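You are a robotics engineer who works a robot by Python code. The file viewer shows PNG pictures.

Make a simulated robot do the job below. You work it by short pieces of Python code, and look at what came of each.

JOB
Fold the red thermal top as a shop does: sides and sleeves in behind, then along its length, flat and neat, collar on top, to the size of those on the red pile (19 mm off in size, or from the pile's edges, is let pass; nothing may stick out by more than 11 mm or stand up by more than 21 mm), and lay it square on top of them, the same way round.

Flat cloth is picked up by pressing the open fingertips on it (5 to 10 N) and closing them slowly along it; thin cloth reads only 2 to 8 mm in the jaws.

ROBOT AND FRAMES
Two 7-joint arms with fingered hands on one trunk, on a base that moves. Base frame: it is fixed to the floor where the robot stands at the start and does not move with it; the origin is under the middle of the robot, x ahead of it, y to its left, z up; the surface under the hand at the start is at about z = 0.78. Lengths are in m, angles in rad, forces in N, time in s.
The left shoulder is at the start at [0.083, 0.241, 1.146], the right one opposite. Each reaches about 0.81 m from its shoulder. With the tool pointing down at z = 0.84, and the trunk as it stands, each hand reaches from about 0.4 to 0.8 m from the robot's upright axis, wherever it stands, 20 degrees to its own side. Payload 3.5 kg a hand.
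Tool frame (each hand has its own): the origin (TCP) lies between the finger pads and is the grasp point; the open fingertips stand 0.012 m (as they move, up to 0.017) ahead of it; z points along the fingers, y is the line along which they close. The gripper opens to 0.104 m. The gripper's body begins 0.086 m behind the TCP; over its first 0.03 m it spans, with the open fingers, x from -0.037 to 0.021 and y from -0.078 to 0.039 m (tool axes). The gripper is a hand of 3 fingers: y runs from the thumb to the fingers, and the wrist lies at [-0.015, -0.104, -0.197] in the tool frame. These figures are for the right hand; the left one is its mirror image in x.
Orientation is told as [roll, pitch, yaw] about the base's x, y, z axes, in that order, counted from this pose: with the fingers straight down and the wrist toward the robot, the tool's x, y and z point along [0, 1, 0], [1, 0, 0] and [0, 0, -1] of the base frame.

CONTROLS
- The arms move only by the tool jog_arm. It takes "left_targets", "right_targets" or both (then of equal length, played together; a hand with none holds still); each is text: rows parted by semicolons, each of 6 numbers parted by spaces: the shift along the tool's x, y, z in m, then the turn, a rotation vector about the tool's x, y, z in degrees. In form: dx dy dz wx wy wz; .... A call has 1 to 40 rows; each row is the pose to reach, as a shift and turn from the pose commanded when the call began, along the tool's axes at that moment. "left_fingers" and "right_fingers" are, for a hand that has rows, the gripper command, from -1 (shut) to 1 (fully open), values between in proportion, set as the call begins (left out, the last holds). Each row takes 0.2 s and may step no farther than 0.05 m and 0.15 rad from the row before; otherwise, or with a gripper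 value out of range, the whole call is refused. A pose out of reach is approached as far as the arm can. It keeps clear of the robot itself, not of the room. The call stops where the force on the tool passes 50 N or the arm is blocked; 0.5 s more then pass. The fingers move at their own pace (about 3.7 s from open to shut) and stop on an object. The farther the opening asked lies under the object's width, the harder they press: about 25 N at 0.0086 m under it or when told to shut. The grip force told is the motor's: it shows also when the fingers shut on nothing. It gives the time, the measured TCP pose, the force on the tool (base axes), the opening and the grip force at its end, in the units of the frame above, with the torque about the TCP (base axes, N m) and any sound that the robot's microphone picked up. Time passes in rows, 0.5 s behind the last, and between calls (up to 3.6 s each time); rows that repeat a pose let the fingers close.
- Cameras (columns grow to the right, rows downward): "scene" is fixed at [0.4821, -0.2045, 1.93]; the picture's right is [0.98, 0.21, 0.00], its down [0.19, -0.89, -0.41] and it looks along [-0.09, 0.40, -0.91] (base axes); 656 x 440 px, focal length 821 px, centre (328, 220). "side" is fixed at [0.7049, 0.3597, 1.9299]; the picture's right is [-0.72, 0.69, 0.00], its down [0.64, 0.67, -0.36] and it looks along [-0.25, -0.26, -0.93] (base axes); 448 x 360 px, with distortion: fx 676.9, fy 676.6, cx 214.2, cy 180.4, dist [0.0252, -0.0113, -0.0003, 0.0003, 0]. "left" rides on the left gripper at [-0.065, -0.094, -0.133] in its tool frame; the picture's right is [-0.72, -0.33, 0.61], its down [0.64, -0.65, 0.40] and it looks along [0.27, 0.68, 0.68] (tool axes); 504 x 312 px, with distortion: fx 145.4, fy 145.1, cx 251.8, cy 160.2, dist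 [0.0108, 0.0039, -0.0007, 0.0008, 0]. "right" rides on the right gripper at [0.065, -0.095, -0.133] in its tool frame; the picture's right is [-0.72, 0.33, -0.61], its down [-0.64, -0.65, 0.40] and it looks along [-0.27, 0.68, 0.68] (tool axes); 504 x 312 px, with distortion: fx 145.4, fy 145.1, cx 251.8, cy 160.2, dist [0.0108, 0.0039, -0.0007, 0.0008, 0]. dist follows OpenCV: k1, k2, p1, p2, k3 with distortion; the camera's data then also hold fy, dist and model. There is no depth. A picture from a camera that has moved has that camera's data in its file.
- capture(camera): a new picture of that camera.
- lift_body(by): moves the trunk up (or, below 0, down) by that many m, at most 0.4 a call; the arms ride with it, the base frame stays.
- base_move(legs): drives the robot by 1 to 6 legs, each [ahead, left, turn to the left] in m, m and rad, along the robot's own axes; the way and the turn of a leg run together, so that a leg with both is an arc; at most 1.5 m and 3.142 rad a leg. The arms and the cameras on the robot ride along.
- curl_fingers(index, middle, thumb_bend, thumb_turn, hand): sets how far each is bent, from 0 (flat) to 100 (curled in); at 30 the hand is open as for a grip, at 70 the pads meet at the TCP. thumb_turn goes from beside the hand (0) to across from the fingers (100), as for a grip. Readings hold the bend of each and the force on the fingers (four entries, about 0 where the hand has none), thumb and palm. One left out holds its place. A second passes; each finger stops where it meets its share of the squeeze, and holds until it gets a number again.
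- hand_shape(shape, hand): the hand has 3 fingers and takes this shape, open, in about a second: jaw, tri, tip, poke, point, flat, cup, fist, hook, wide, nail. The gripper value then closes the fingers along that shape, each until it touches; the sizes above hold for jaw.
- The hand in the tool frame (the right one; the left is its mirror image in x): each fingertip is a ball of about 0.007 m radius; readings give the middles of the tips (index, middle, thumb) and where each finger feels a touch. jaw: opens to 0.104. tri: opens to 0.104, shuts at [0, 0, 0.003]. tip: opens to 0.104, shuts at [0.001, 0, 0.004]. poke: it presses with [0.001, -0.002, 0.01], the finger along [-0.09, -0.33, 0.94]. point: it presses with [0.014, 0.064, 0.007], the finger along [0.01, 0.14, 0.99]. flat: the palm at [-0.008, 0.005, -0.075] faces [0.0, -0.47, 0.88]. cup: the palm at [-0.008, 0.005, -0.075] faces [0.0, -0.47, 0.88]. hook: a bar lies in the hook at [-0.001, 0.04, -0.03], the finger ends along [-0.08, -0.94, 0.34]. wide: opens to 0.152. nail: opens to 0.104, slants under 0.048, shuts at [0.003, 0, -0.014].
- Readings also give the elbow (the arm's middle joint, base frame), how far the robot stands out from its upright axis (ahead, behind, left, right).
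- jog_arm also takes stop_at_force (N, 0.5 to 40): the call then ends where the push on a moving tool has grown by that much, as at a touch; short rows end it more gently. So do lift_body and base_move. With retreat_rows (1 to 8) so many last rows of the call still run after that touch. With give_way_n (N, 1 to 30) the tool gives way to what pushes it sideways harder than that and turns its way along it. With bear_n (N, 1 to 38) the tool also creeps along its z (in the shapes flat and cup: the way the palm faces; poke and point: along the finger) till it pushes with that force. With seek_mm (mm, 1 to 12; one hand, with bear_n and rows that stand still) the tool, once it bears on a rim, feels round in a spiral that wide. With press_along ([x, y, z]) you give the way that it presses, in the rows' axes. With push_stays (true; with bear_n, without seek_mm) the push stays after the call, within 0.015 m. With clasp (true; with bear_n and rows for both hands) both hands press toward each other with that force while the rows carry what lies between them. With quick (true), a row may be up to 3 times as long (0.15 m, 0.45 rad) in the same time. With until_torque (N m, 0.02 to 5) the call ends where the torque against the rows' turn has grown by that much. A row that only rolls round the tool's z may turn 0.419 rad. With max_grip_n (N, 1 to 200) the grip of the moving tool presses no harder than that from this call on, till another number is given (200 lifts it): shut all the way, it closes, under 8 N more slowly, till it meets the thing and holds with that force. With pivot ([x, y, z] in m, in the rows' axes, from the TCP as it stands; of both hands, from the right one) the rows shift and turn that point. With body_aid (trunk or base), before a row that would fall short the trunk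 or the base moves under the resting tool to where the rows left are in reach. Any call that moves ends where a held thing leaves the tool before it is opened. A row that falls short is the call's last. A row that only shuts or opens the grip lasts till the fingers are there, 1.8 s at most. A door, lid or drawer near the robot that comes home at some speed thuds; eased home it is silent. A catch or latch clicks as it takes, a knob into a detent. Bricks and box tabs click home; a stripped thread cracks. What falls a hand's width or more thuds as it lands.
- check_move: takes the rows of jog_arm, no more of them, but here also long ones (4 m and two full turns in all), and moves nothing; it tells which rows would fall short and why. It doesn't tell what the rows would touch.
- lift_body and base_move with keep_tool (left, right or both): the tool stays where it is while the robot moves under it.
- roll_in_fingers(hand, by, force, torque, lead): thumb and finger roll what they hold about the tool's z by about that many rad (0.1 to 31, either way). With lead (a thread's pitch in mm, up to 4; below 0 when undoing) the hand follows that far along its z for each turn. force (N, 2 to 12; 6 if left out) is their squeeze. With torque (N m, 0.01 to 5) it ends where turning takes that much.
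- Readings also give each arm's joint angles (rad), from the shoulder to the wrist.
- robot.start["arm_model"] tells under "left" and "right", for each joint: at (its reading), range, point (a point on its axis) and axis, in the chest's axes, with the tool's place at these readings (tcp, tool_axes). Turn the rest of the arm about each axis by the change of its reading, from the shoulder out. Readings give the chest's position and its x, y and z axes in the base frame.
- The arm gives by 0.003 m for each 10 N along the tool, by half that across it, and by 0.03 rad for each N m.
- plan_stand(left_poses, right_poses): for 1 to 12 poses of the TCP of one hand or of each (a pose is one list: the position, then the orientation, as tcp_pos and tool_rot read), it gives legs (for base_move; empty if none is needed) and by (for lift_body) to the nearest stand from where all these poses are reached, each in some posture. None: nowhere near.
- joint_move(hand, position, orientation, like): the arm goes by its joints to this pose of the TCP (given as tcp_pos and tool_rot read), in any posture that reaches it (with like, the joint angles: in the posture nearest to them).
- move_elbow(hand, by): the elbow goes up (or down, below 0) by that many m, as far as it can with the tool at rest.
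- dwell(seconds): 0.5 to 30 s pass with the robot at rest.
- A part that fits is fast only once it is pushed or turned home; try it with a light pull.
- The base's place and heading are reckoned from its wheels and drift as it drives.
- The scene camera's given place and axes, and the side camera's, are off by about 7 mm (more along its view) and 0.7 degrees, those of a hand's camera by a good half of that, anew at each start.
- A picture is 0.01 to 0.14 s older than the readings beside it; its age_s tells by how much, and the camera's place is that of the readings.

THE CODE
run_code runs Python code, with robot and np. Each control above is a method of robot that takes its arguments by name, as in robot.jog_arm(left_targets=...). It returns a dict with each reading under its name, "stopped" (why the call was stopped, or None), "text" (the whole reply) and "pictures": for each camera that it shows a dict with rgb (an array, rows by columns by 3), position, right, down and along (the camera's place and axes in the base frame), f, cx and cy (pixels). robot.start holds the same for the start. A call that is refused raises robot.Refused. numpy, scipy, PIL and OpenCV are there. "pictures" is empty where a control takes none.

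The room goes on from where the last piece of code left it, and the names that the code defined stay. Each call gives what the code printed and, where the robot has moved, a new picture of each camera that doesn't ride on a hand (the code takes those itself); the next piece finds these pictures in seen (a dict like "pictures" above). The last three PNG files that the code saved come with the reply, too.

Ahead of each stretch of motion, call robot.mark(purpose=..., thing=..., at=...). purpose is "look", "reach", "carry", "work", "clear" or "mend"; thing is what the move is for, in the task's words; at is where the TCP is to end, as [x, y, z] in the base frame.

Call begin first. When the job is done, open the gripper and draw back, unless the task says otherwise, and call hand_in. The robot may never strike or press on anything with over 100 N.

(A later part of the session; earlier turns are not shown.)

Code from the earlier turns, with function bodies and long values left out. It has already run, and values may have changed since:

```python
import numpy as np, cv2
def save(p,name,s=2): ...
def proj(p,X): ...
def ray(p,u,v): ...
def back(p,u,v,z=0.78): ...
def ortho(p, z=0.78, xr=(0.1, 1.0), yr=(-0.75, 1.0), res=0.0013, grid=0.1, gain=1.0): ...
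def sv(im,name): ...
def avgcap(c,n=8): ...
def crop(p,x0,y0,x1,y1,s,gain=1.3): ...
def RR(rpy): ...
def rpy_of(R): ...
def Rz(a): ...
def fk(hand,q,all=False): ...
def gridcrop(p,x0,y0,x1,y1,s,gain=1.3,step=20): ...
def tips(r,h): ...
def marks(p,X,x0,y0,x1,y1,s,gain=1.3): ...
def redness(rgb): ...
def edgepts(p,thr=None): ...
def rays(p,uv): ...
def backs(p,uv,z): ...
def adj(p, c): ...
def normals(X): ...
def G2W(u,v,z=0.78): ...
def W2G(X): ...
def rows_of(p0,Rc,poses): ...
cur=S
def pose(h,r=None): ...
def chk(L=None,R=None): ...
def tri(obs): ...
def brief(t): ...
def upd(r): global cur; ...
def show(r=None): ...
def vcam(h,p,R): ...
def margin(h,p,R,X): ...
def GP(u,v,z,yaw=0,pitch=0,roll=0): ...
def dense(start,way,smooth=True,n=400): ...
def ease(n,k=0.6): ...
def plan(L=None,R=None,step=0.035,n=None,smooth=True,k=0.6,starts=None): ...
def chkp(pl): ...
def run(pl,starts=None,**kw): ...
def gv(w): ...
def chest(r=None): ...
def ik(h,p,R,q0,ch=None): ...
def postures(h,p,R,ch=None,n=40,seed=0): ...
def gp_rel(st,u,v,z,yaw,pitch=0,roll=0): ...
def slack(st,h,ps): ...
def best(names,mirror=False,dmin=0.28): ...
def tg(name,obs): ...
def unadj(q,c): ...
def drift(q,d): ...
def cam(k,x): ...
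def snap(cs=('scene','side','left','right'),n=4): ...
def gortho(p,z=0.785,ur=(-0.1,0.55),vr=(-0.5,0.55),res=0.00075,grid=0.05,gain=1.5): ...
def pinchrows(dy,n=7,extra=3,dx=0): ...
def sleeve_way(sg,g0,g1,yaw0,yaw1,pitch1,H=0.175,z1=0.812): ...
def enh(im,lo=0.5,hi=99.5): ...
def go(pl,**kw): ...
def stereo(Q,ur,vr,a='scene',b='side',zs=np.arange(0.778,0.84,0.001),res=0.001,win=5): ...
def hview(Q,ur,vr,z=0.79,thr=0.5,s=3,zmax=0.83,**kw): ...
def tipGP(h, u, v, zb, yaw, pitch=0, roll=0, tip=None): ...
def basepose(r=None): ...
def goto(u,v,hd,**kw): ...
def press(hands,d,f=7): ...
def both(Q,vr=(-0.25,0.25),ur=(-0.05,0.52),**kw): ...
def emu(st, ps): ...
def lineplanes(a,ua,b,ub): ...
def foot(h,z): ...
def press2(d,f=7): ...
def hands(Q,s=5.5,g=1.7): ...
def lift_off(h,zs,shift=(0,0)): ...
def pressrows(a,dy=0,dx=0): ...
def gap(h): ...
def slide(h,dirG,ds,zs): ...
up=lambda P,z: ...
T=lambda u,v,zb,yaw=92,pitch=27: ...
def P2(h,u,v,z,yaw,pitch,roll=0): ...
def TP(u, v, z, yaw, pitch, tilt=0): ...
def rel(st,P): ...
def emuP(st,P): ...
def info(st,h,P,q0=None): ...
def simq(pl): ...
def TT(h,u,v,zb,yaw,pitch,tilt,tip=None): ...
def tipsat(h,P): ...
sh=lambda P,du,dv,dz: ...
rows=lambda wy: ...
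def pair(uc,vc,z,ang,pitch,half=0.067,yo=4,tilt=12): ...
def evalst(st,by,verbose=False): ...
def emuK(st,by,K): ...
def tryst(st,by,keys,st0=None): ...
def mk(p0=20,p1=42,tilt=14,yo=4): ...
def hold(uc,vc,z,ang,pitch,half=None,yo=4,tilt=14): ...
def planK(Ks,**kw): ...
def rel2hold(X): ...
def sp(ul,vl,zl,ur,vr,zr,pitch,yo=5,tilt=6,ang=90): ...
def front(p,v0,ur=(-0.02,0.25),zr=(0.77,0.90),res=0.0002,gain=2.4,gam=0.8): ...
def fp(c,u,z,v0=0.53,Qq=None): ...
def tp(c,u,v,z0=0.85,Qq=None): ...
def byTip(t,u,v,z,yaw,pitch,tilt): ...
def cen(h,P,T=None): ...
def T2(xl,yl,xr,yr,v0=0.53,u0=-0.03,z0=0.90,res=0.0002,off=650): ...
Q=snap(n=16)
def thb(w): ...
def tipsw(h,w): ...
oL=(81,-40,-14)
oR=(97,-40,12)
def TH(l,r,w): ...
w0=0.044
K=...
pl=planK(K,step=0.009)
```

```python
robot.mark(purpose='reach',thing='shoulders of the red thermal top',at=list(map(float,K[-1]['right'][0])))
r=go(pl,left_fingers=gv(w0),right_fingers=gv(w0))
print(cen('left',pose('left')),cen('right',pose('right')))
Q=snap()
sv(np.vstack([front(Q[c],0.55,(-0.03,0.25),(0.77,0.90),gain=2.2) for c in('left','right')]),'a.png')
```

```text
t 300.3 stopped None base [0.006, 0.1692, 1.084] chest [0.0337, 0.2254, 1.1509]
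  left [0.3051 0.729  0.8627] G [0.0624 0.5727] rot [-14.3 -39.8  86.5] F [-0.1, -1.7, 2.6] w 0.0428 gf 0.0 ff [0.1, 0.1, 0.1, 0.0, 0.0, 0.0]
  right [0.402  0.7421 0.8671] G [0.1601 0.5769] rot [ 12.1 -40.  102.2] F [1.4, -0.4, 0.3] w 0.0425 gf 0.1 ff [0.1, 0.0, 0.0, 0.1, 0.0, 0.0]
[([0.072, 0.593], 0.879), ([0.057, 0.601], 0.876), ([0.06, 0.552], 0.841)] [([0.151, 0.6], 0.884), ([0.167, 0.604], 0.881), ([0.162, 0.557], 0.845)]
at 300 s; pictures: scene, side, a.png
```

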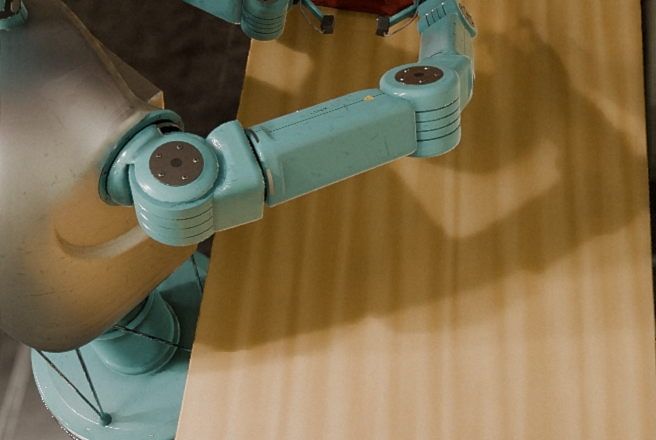

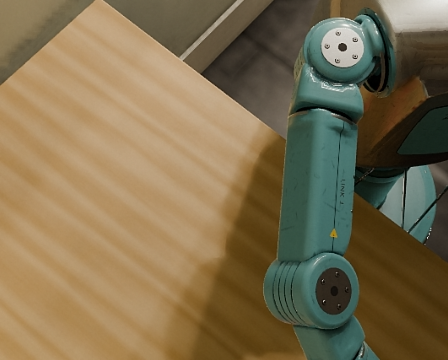

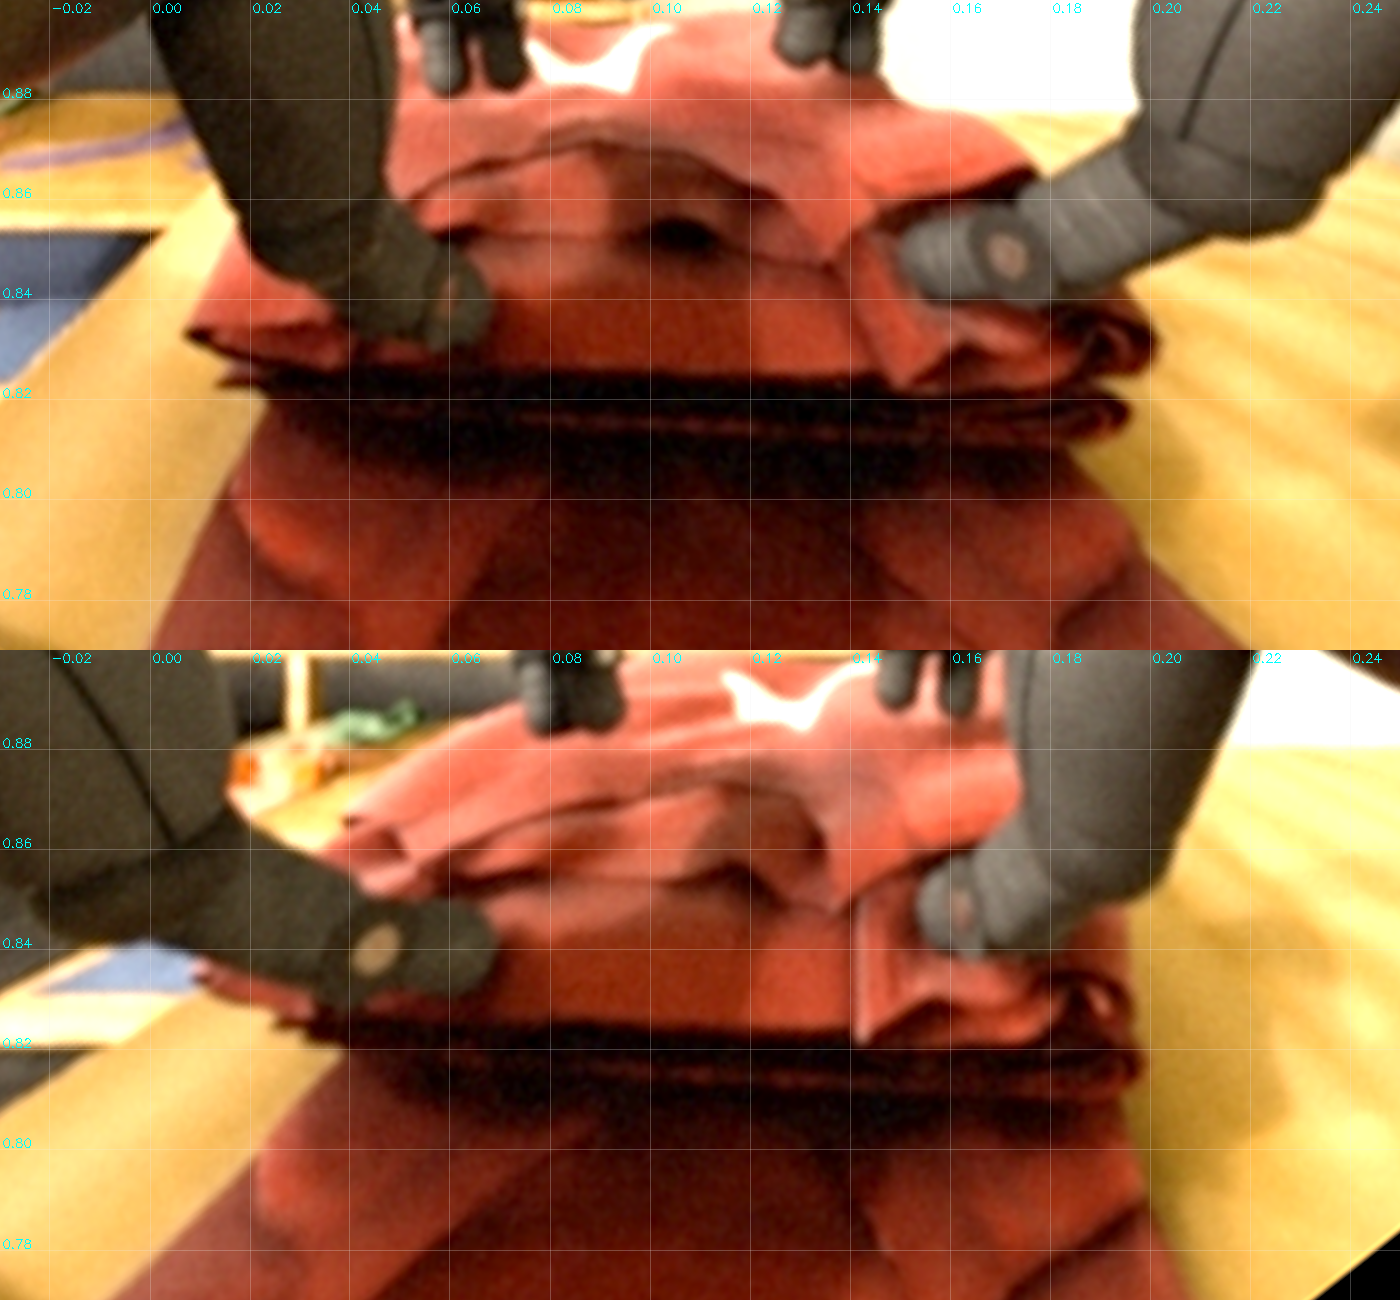

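```python
F={'R hem corner':(1160,340,1135,1005),'R flap inner':(905,388,862,1042),'L hem corner':(187,333,195,967),'R collar':(833,265,835,912),'neck back':(680,225,735,865),'neck front':(600,142,720,790),
'pile R upper':(1130,412,1143,1065),'pile L upper':(218,382,275,1023),'print':(630,92,800,732)}
for k,v in F.items(): print(k,T2(*v,v0=0.55))
sv(np.vstack([front(Q[c],0.53,(-0.03,0.25),(0.76,0.87),gain=4,gam=0.7) for c in('left','right')]),'a.png')
sv(np.vstack([gridcrop(Q['left'],200,110,400,260,5,2.0),gridcrop(Q['right'],104,110,304,260,5,2.0)]),'b.png')
```

```text
R hem corner (array([0.1927, 0.539 ]), np.float64(0.8371), np.float64(1.1))
R flap inner (array([0.1428, 0.5355]), np.float64(0.8315), np.float64(0.1))
L hem corner (array([0.007 , 0.5516]), np.float64(0.8341), np.float64(1.2))
R collar (array([0.1369, 0.5509]), np.float64(0.8469), np.float64(0.2))
neck back (array([0.112 , 0.5735]), np.float64(0.8462), np.float64(0.4))
neck front (array([0.0996, 0.6119]), np.float64(0.8528), np.float64(0.6))
pile R upper (array([0.2001, 0.5545]), np.float64(0.8142), np.float64(0.4))
pile L upper (array([0.0057, 0.5718]), np.float64(0.8105), np.float64(0.2))
print (array([0.1171, 0.6597]), np.float64(0.8571), np.float64(0.2))
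at 300 s; pictures: a.png, b.png
```

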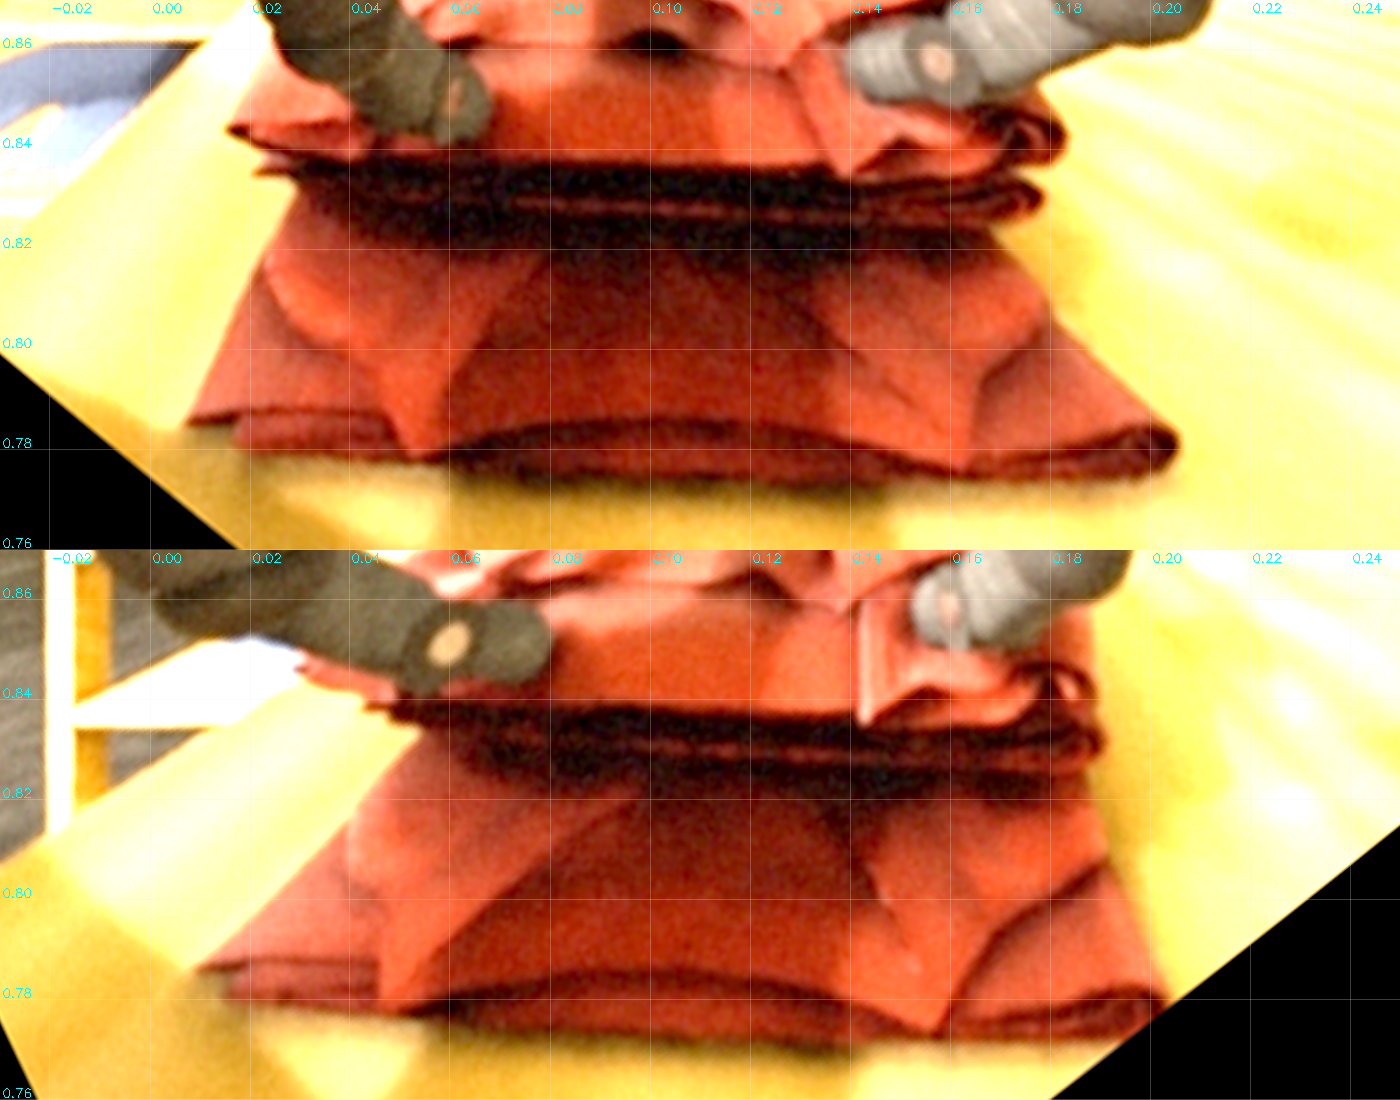

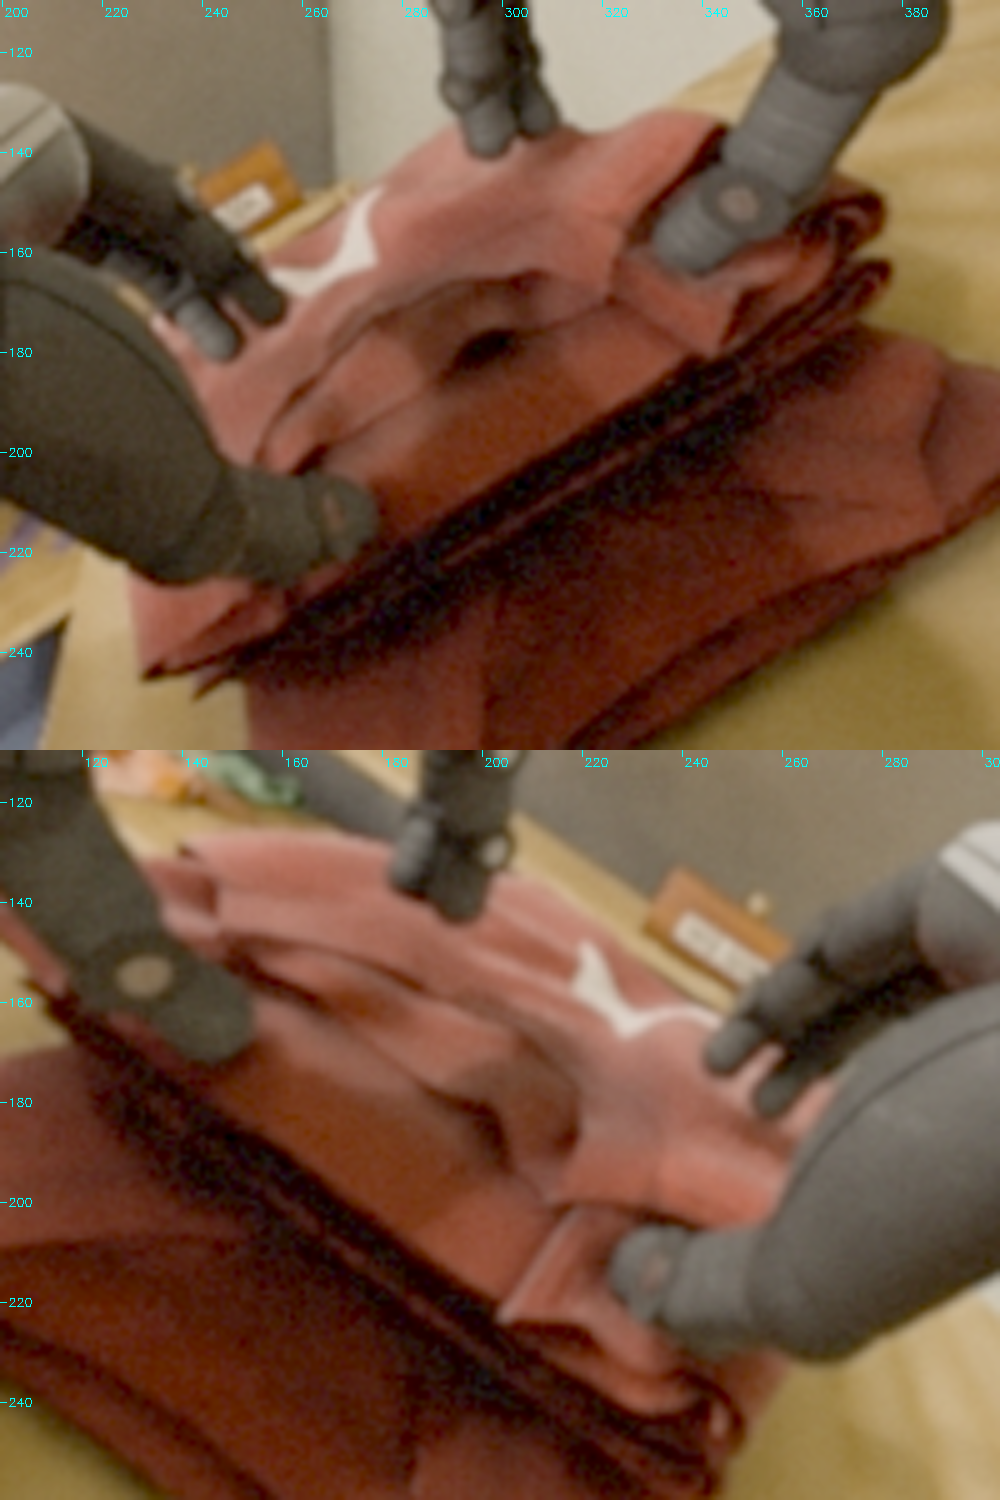

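```python
F={'L pin':(455,295,378,950),'R pin':(1008,255,962,908),'L tip':(470,305,470,948),'R tip':(930,255,945,900)}
for k,v in F.items(): print(k,T2(*v,v0=0.55))
F={'bottom L':(187,422,195,970),'bottom R':(1180,445,1168,1000),'bottom collar L':(415,457,392,1012),'bottom collar R':(968,468,935,1030),'upper L':(255,172,365,707),'upper R':(1043,197,1105,740),'our L':(227,130,295,667),'our R':(1066,138,1098,698),'our Rflap':(845,175,865,724)}
for k,v in F.items(): print(k,T2(*v,v0=0.53,z0=0.87,off=550))
for k in cur:
    if 'touch' in k or 'force' in k or 'torque' in k: print(k,cur[k])
r=robot.dwell(seconds=0.5); 
for k in r:
    if 'touch' in k or 'force' in k or 'torque' in k: print(k,r[k])
```

```text
L pin (array([0.0619, 0.5275]), np.float64(0.8523), np.float64(0.2))
R pin (array([0.1606, 0.5343]), np.float64(0.856), np.float64(0.2))
L tip (array([0.0639, 0.5499]), np.float64(0.8398), np.float64(0.5))
R tip (array([0.1596, 0.5563]), np.float64(0.8466), np.float64(0.3))
bottom L (array([0.0064, 0.5322]), np.float64(0.7834), np.float64(0.1))
bottom R (array([0.2014, 0.5256]), np.float64(0.7854), np.float64(0.2))
bottom collar L (array([0.0537, 0.5236]), np.float64(0.7852), np.float64(0.1))
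bottom collar R (array([0.156 , 0.5195]), np.float64(0.7872), np.float64(0.5))
upper L (array([0.0057, 0.5726]), np.float64(0.8099), np.float64(0.2))
upper R (array([0.2005, 0.5553]), np.float64(0.814), np.float64(0.2))
our L (array([0.0063, 0.5526]), np.float64(0.8323), np.float64(0.5))
our R (array([0.1927, 0.5396]), np.float64(0.8356), np.float64(1.5))
our Rflap (array([0.1428, 0.5367]), np.float64(0.8307), np.float64(0.2))
left_wrist_force [-0.1, -1.7, 2.6]
left_ft_torque [-0.19, 0.06, 0.01]
left_grip_force 0.0
left_finger forces [0.1, 0.1, 0.1, 0.0, 0.0, 0.0]
right_wrist_force [1.4, -0.4, 0.3]
right_ft_torque [0.09, 0.13, 0.19]
right_grip_force 0.1
right_finger forces [0.1, 0.0, 0.0, 0.1, 0.0, 0.0]
left_wrist_force [0.6, -1.6, 2.0]
left_mean force [0.09, -1.99, 2.23]
left_ft_torque [-0.19, 0.07, 0.02]
left_grip_force 0.1
left_finger forces [0.1, 0.1, 0.0, 0.1, 0.0, 0.1]
right_wrist_force [0.9, -0.7, 0.1]
right_mean force [1.1, -0.51, 0.16]
right_ft_torque [0.12, 0.16, 0.19]
right_grip_force 0.0
right_finger forces [0.0, 0.1, 0.1, 0.0, 0.0, 0.0]
at 301 s; pictures: scene, side
```

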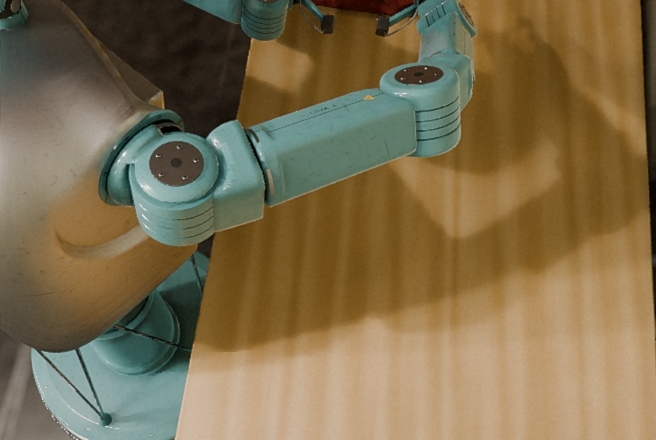

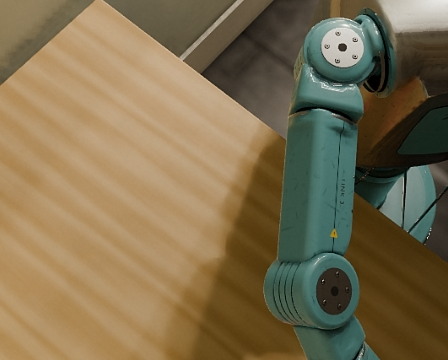

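```python
K=[TH((0.058,0.553,0.8462),(0.163,0.558,0.8485),w0),TH((0.054,0.573,0.8465),(0.163,0.577,0.849),w0)]
pl=planK(K,step=0.006)
print(len(pl['left']),chkp(pl))
for i in range(0,len(pl['left'])):
    print(cen('left',pl['left'][i])[::2],cen('right',pl['right'][i])[::2])
robot.mark(purpose='reach',thing='shoulders of the red thermal top',at=list(map(float,K[-1]['right'][0])))
r=go(pl)
print(cen('left',pose('left')),cen('right',pose('right')))
Q=snap()
sv(np.vstack([front(Q[c],0.57,(-0.03,0.25),(0.78,0.90),gain=2.4) for c in('left','right')]),'a.png')
```

```text
5 every row is in reach
[([0.071, 0.594], 0.883), ([0.059, 0.553], 0.845)] [([0.152, 0.601], 0.887), ([0.163, 0.559], 0.848)]
[([0.07, 0.597], 0.884), ([0.057, 0.556], 0.846)] [([0.152, 0.606], 0.887), ([0.163, 0.563], 0.848)]
[([0.068, 0.603], 0.884), ([0.056, 0.562], 0.846)] [([0.152, 0.611], 0.887), ([0.163, 0.568], 0.848)]
[([0.067, 0.61], 0.884), ([0.055, 0.569], 0.846)] [([0.152, 0.617], 0.887), ([0.163, 0.574], 0.849)]
[([0.067, 0.615], 0.884), ([0.055, 0.574], 0.846)] [([0.152, 0.621], 0.887), ([0.163, 0.578], 0.849)]
t 302.3 stopped None base [0.0061, 0.1692, 1.084] chest [0.0339, 0.2259, 1.1509]
  left [0.2976 0.7509 0.8671] G [0.0569 0.5952] rot [-14.2 -40.3  86.5] F [1.0, 0.9, 1.3] w 0.0412 gf 0.1 ff [0.0, 0.0, 0.0, 0.1, 0.0, 0.1]
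  right [0.401  0.7633 0.8702] G [0.161  0.5981] rot [ 12.1 -40.  102.3] F [-1.5, -0.8, -1.9] w 0.0434 gf 0.0 ff [0.1, 0.0, 0.0, 0.0, 0.1, 0.0]
[([0.067, 0.616], 0.883), ([0.052, 0.623], 0.88), ([0.055, 0.576], 0.845)] [([0.152, 0.621], 0.887), ([0.168, 0.625], 0.884), ([0.163, 0.578], 0.848)]
at 302 s; pictures: scene, side, a.png
```

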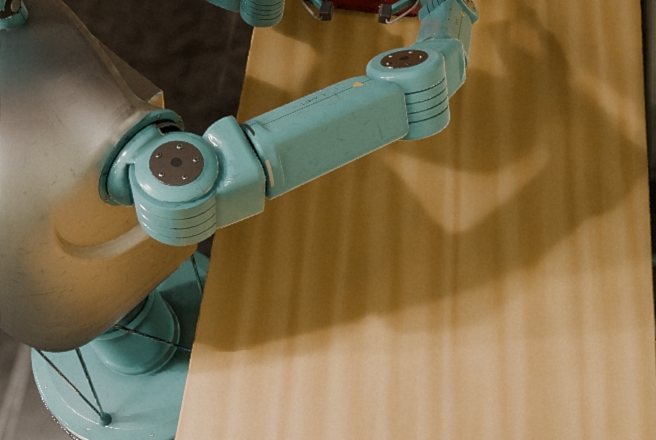

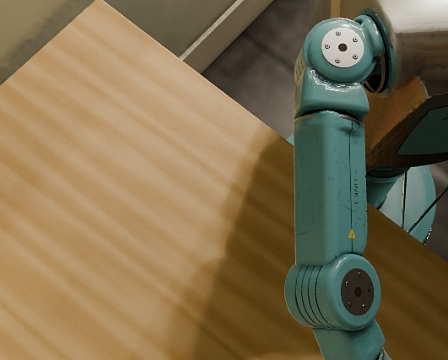

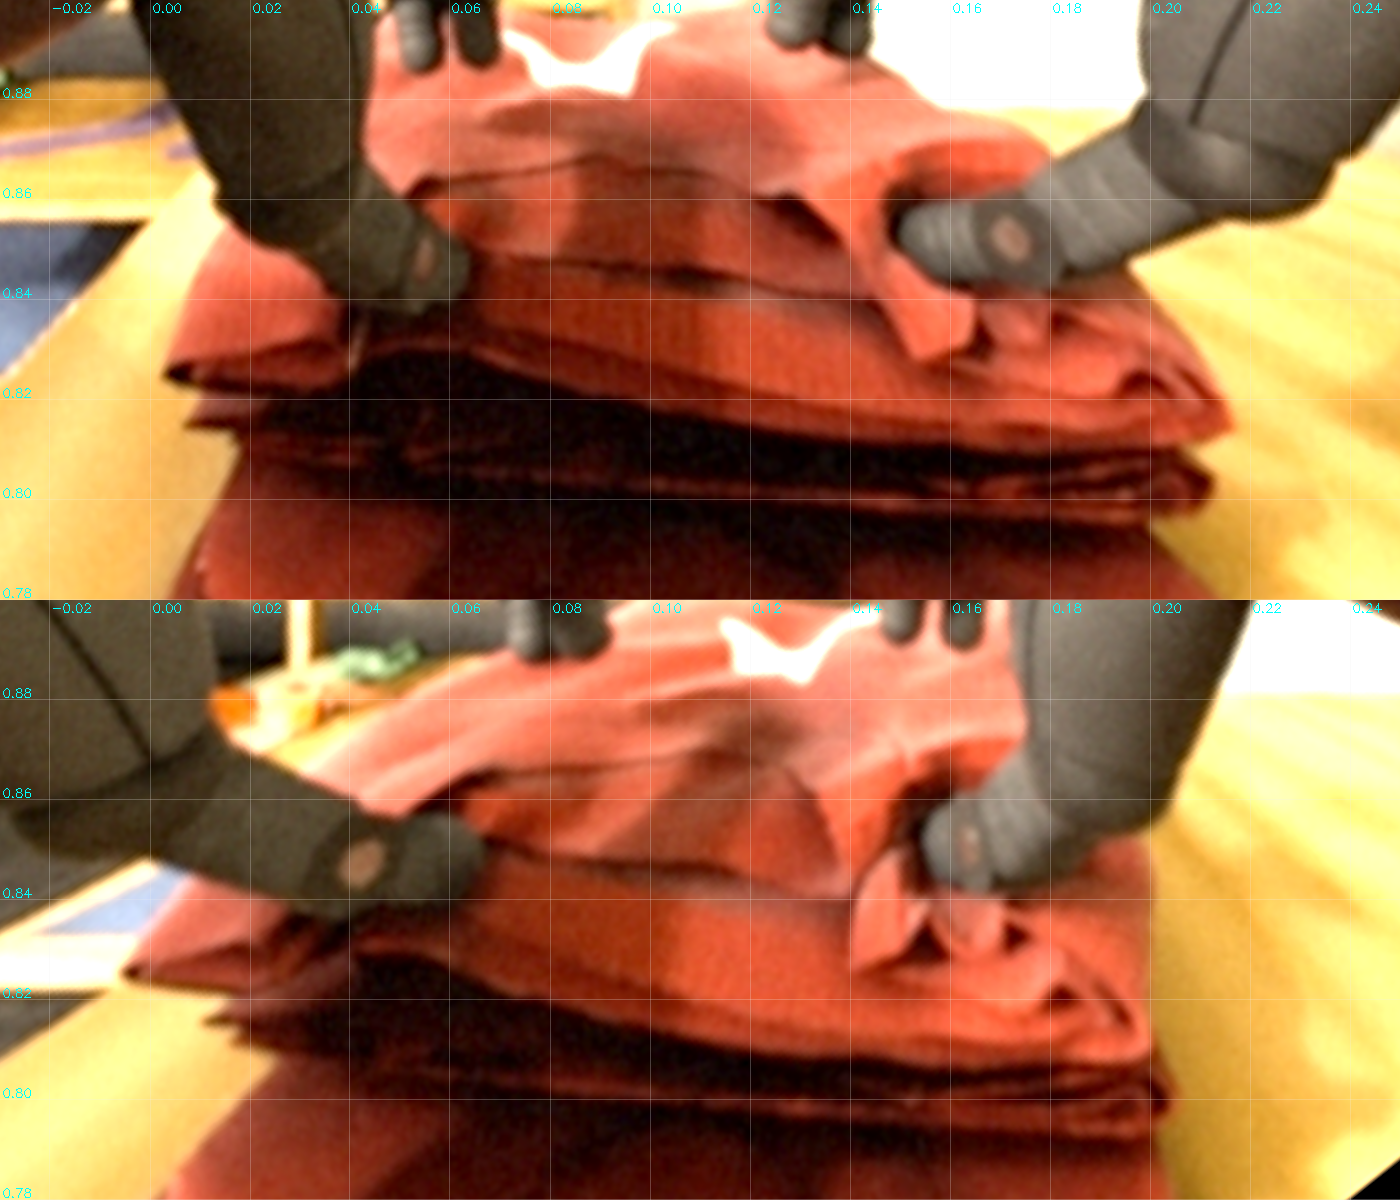

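```python
F={'upper L':(185,425,203,1022),'upper R':(1213,487,1172,1098),'our L':(165,374,122,972),'our R':(1235,430,1150,1052),'Rflap':(920,360,855,968),'print':(630,95,805,683),'printL':(555,88,735,676),'hem mid':(600,385,600,1012),'neckback kink':(545,258,590,868),'neck front kink':(585,157,690,757),'R collar':(868,300,848,893)}
for k,v in F.items(): print(k,T2(*v,v0=0.57,off=600))
sv(np.vstack([gridcrop(Q['left'],210,110,400,270,5,2.2),gridcrop(Q['right'],94,110,284,270,5,2.2)]),'b.png')
```

```text
upper L (array([0.0049, 0.5756]), np.float64(0.8112), np.float64(0.1))
upper R (array([0.1983, 0.5558]), np.float64(0.8133), np.float64(0.5))
our L (array([0.0081, 0.5575]), np.float64(0.8337), np.float64(0.6))
our R (array([0.1895, 0.5434]), np.float64(0.8319), np.float64(0.9))
Rflap (array([0.1418, 0.5506]), np.float64(0.8398), np.float64(0.1))
print (array([0.1191, 0.6704]), np.float64(0.8562), np.float64(0.1))
printL (array([0.0942, 0.6732]), np.float64(0.8579), np.float64(0.1))
hem mid (array([0.0904, 0.5694]), np.float64(0.8208), np.float64(2.1))
neckback kink (array([0.0811, 0.5862]), np.float64(0.8392), np.float64(1.1))
neck front kink (array([0.0949, 0.6158]), np.float64(0.8524), np.float64(0.7))
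R collar (array([0.1399, 0.5639]), np.float64(0.8441), np.float64(0.7))
at 302 s; pictures: b.png
```

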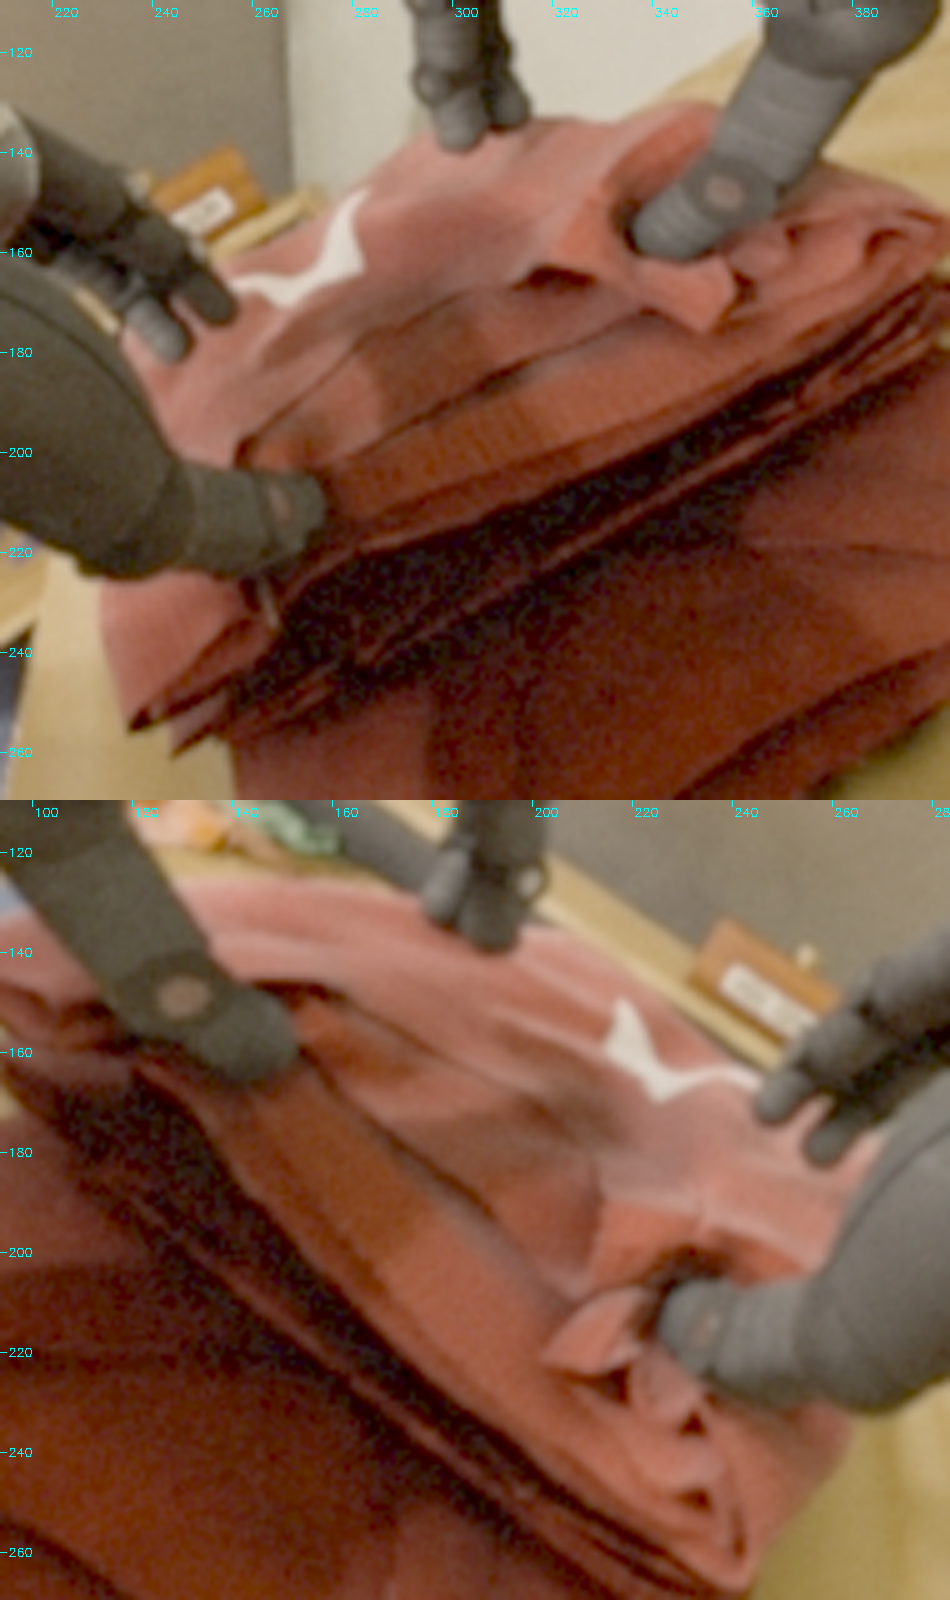

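```python
def TH2(l,r,w,oL,oR): return {'left':byTip(thb(w),*l,*oL),'right':byTip(thb(w),*r,*oR)}
w1=0.026
oL2=(83,-18,-6); oR2=(88,-18,8)
K=[TH2((0.055,0.568,0.847),(0.163,0.569,0.8495),0.040,oL,oR),
   TH2((0.050,0.563,0.858),(0.164,0.562,0.859),0.032,(81,-36,-13),(95,-36,11)),
   TH2((0.030,0.570,0.868),(0.166,0.562,0.868),w1,oL2,oR2)]
pl=planK(K,step=0.008)
print(len(pl['left']),chkp(pl))
for h,c in (('left',[-0.065,-0.094,-0.133]),('right',[0.065,-0.095,-0.133])):
    P=K[-1][h]; x=P[0]+P[1]@np.array(c); print(h,'cam',W2G(x).round(3),x[2].round(3),cen(h,P,tipsw(h,w1)))
for i in range(0,len(pl['left'])):
    w=max(w1,0.042-0.0056*i)
    print(cen('left',pl['left'][i],tipsw('left',w))[::2],cen('right',pl['right'][i],tipsw('right',w))[::2])
K3=K+[TH2((0.030,0.585,0.855),(0.166,0.580,0.855),w1,oL2,oR2)]
print(chkp(planK(K3,step=0.008)))
```

```text
18 every row is in reach
left cam [0.066 0.451] 0.98 [([0.041, 0.608], 0.88), ([0.024, 0.611], 0.878), ([0.03, 0.57], 0.868)]
right cam [0.117 0.449] 0.982 [([0.161, 0.601], 0.881), ([0.178, 0.601], 0.878), ([0.166, 0.562], 0.868)]
[([0.067, 0.613], 0.883), ([0.055, 0.571], 0.846)] [([0.152, 0.616], 0.886), ([0.163, 0.573], 0.849)]
[([0.067, 0.607], 0.882), ([0.055, 0.569], 0.848)] [([0.152, 0.609], 0.884), ([0.163, 0.571], 0.851)]
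[([0.066, 0.602], 0.881), ([0.054, 0.568], 0.852)] [([0.153, 0.604], 0.882), ([0.163, 0.569], 0.853)]
[([0.064, 0.598], 0.882), ([0.053, 0.567], 0.857)] [([0.154, 0.599], 0.883), ([0.163, 0.568], 0.857)]
[([0.062, 0.597], 0.884), ([0.05, 0.565], 0.86)] [([0.154, 0.597], 0.885), ([0.164, 0.565], 0.86)]
[([0.06, 0.597], 0.884), ([0.049, 0.565], 0.861)] [([0.155, 0.597], 0.885), ([0.164, 0.564], 0.861)]
[([0.058, 0.598], 0.884), ([0.047, 0.565], 0.862)] [([0.156, 0.597], 0.885), ([0.164, 0.564], 0.862)]
[([0.056, 0.599], 0.884), ([0.045, 0.565], 0.862)] [([0.157, 0.598], 0.884), ([0.165, 0.563], 0.863)]
[([0.054, 0.599], 0.884), ([0.043, 0.565], 0.863)] [([0.158, 0.598], 0.884), ([0.165, 0.563], 0.864)]
[([0.052, 0.6], 0.883), ([0.041, 0.565], 0.864)] [([0.158, 0.598], 0.884), ([0.166, 0.562], 0.864)]
[([0.05, 0.601], 0.883), ([0.039, 0.565], 0.865)] [([0.159, 0.599], 0.883), ([0.166, 0.562], 0.865)]
[([0.048, 0.602], 0.883), ([0.037, 0.566], 0.866)] [([0.159, 0.599], 0.883), ([0.166, 0.562], 0.866)]
[([0.046, 0.603], 0.882), ([0.035, 0.566], 0.866)] [([0.16, 0.6], 0.882), ([0.166, 0.562], 0.866)]
[([0.045, 0.604], 0.882), ([0.034, 0.567], 0.867)] [([0.16, 0.6], 0.882), ([0.166, 0.562], 0.867)]
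[([0.043, 0.605], 0.881), ([0.032, 0.568], 0.867)] [([0.161, 0.6], 0.881), ([0.166, 0.562], 0.867)]
[([0.042, 0.606], 0.881), ([0.031, 0.569], 0.868)] [([0.161, 0.601], 0.881), ([0.166, 0.562], 0.867)]
[([0.041, 0.607], 0.881), ([0.031, 0.569], 0.868)] [([0.161, 0.601], 0.881), ([0.166, 0.562], 0.868)]
[([0.041, 0.608], 0.88), ([0.03, 0.57], 0.868)] [([0.161, 0.601], 0.881), ([0.166, 0.562], 0.868)]
every row is in reach
at 302 s; pictures: scene, side
```

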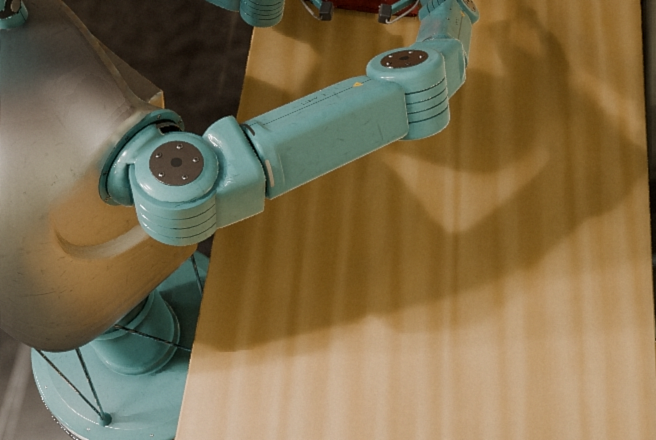

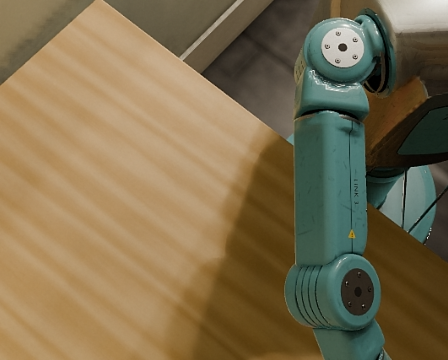

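```python
oL2=(78,-18,-9); oR2=(92,-18,10)
K[-1]=TH2((0.030,0.570,0.868),(0.166,0.562,0.868),w1,oL2,oR2)
for h,c in (('left',[-0.065,-0.094,-0.133]),('right',[0.065,-0.095,-0.133])):
    P=K[-1][h]; x=P[0]+P[1]@np.array(c); print(h,'cam',W2G(x).round(3),x[2].round(3),cen(h,P,tipsw(h,w1)))
print(chkp(planK(K+[TH2((0.030,0.585,0.855),(0.166,0.580,0.855),w1,oL2,oR2)],step=0.012)))
pl=planK(K,step=0.012)
robot.mark(purpose='reach',thing='shoulders of the red thermal top',at=list(map(float,K[-1]['right'][0])))
r=go(pl,left_fingers=gv(w1),right_fingers=gv(w1))
print(cen('left',pose('left')),cen('right',pose('right')))
Q=snap()
sv(np.vstack([front(Q[c],0.57,(-0.03,0.25),(0.78,0.90),gain=2.4) for c in('left','right')]),'a.png')
sv(np.hstack([gortho(Q[c],0.85,(-0.04,0.26),(0.50,0.82),0.0004,0.02,2.2) for c in('left','right')]),'b.png')
```

```text
left cam [0.048 0.45 ] 0.983 [([0.044, 0.607], 0.881), ([0.028, 0.611], 0.878), ([0.03, 0.57], 0.868)]
right cam [0.13  0.445] 0.983 [([0.159, 0.601], 0.881), ([0.175, 0.602], 0.878), ([0.166, 0.562], 0.868)]
every row is in reach
t 305.1 stopped None base [0.0061, 0.1692, 1.084] chest [0.0342, 0.2265, 1.1497]
  left [0.2752 0.7428 0.877 ] G [0.0339 0.5892] rot [ -8.9 -18.3  83. ] F [0.2, 0.4, -0.2] w 0.026 gf 0.0 ff [0.1, 0.0, 0.1, 0.0, 0.0, 0.0]
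  right [0.4079 0.7474 0.8769] G [0.1664 0.5817] rot [ 10.  -17.9  97. ] F [-0.5, 0.5, -2.0] w 0.0276 gf 0.2 ff [0.1, 0.1, 0.0, 0.0, 0.0, 0.0]
[([0.045, 0.607], 0.88), ([0.029, 0.612], 0.879), ([0.03, 0.57], 0.868)] [([0.159, 0.602], 0.88), ([0.176, 0.603], 0.877), ([0.167, 0.563], 0.868)]
at 305 s; pictures: scene, side, a.png, b.png
```

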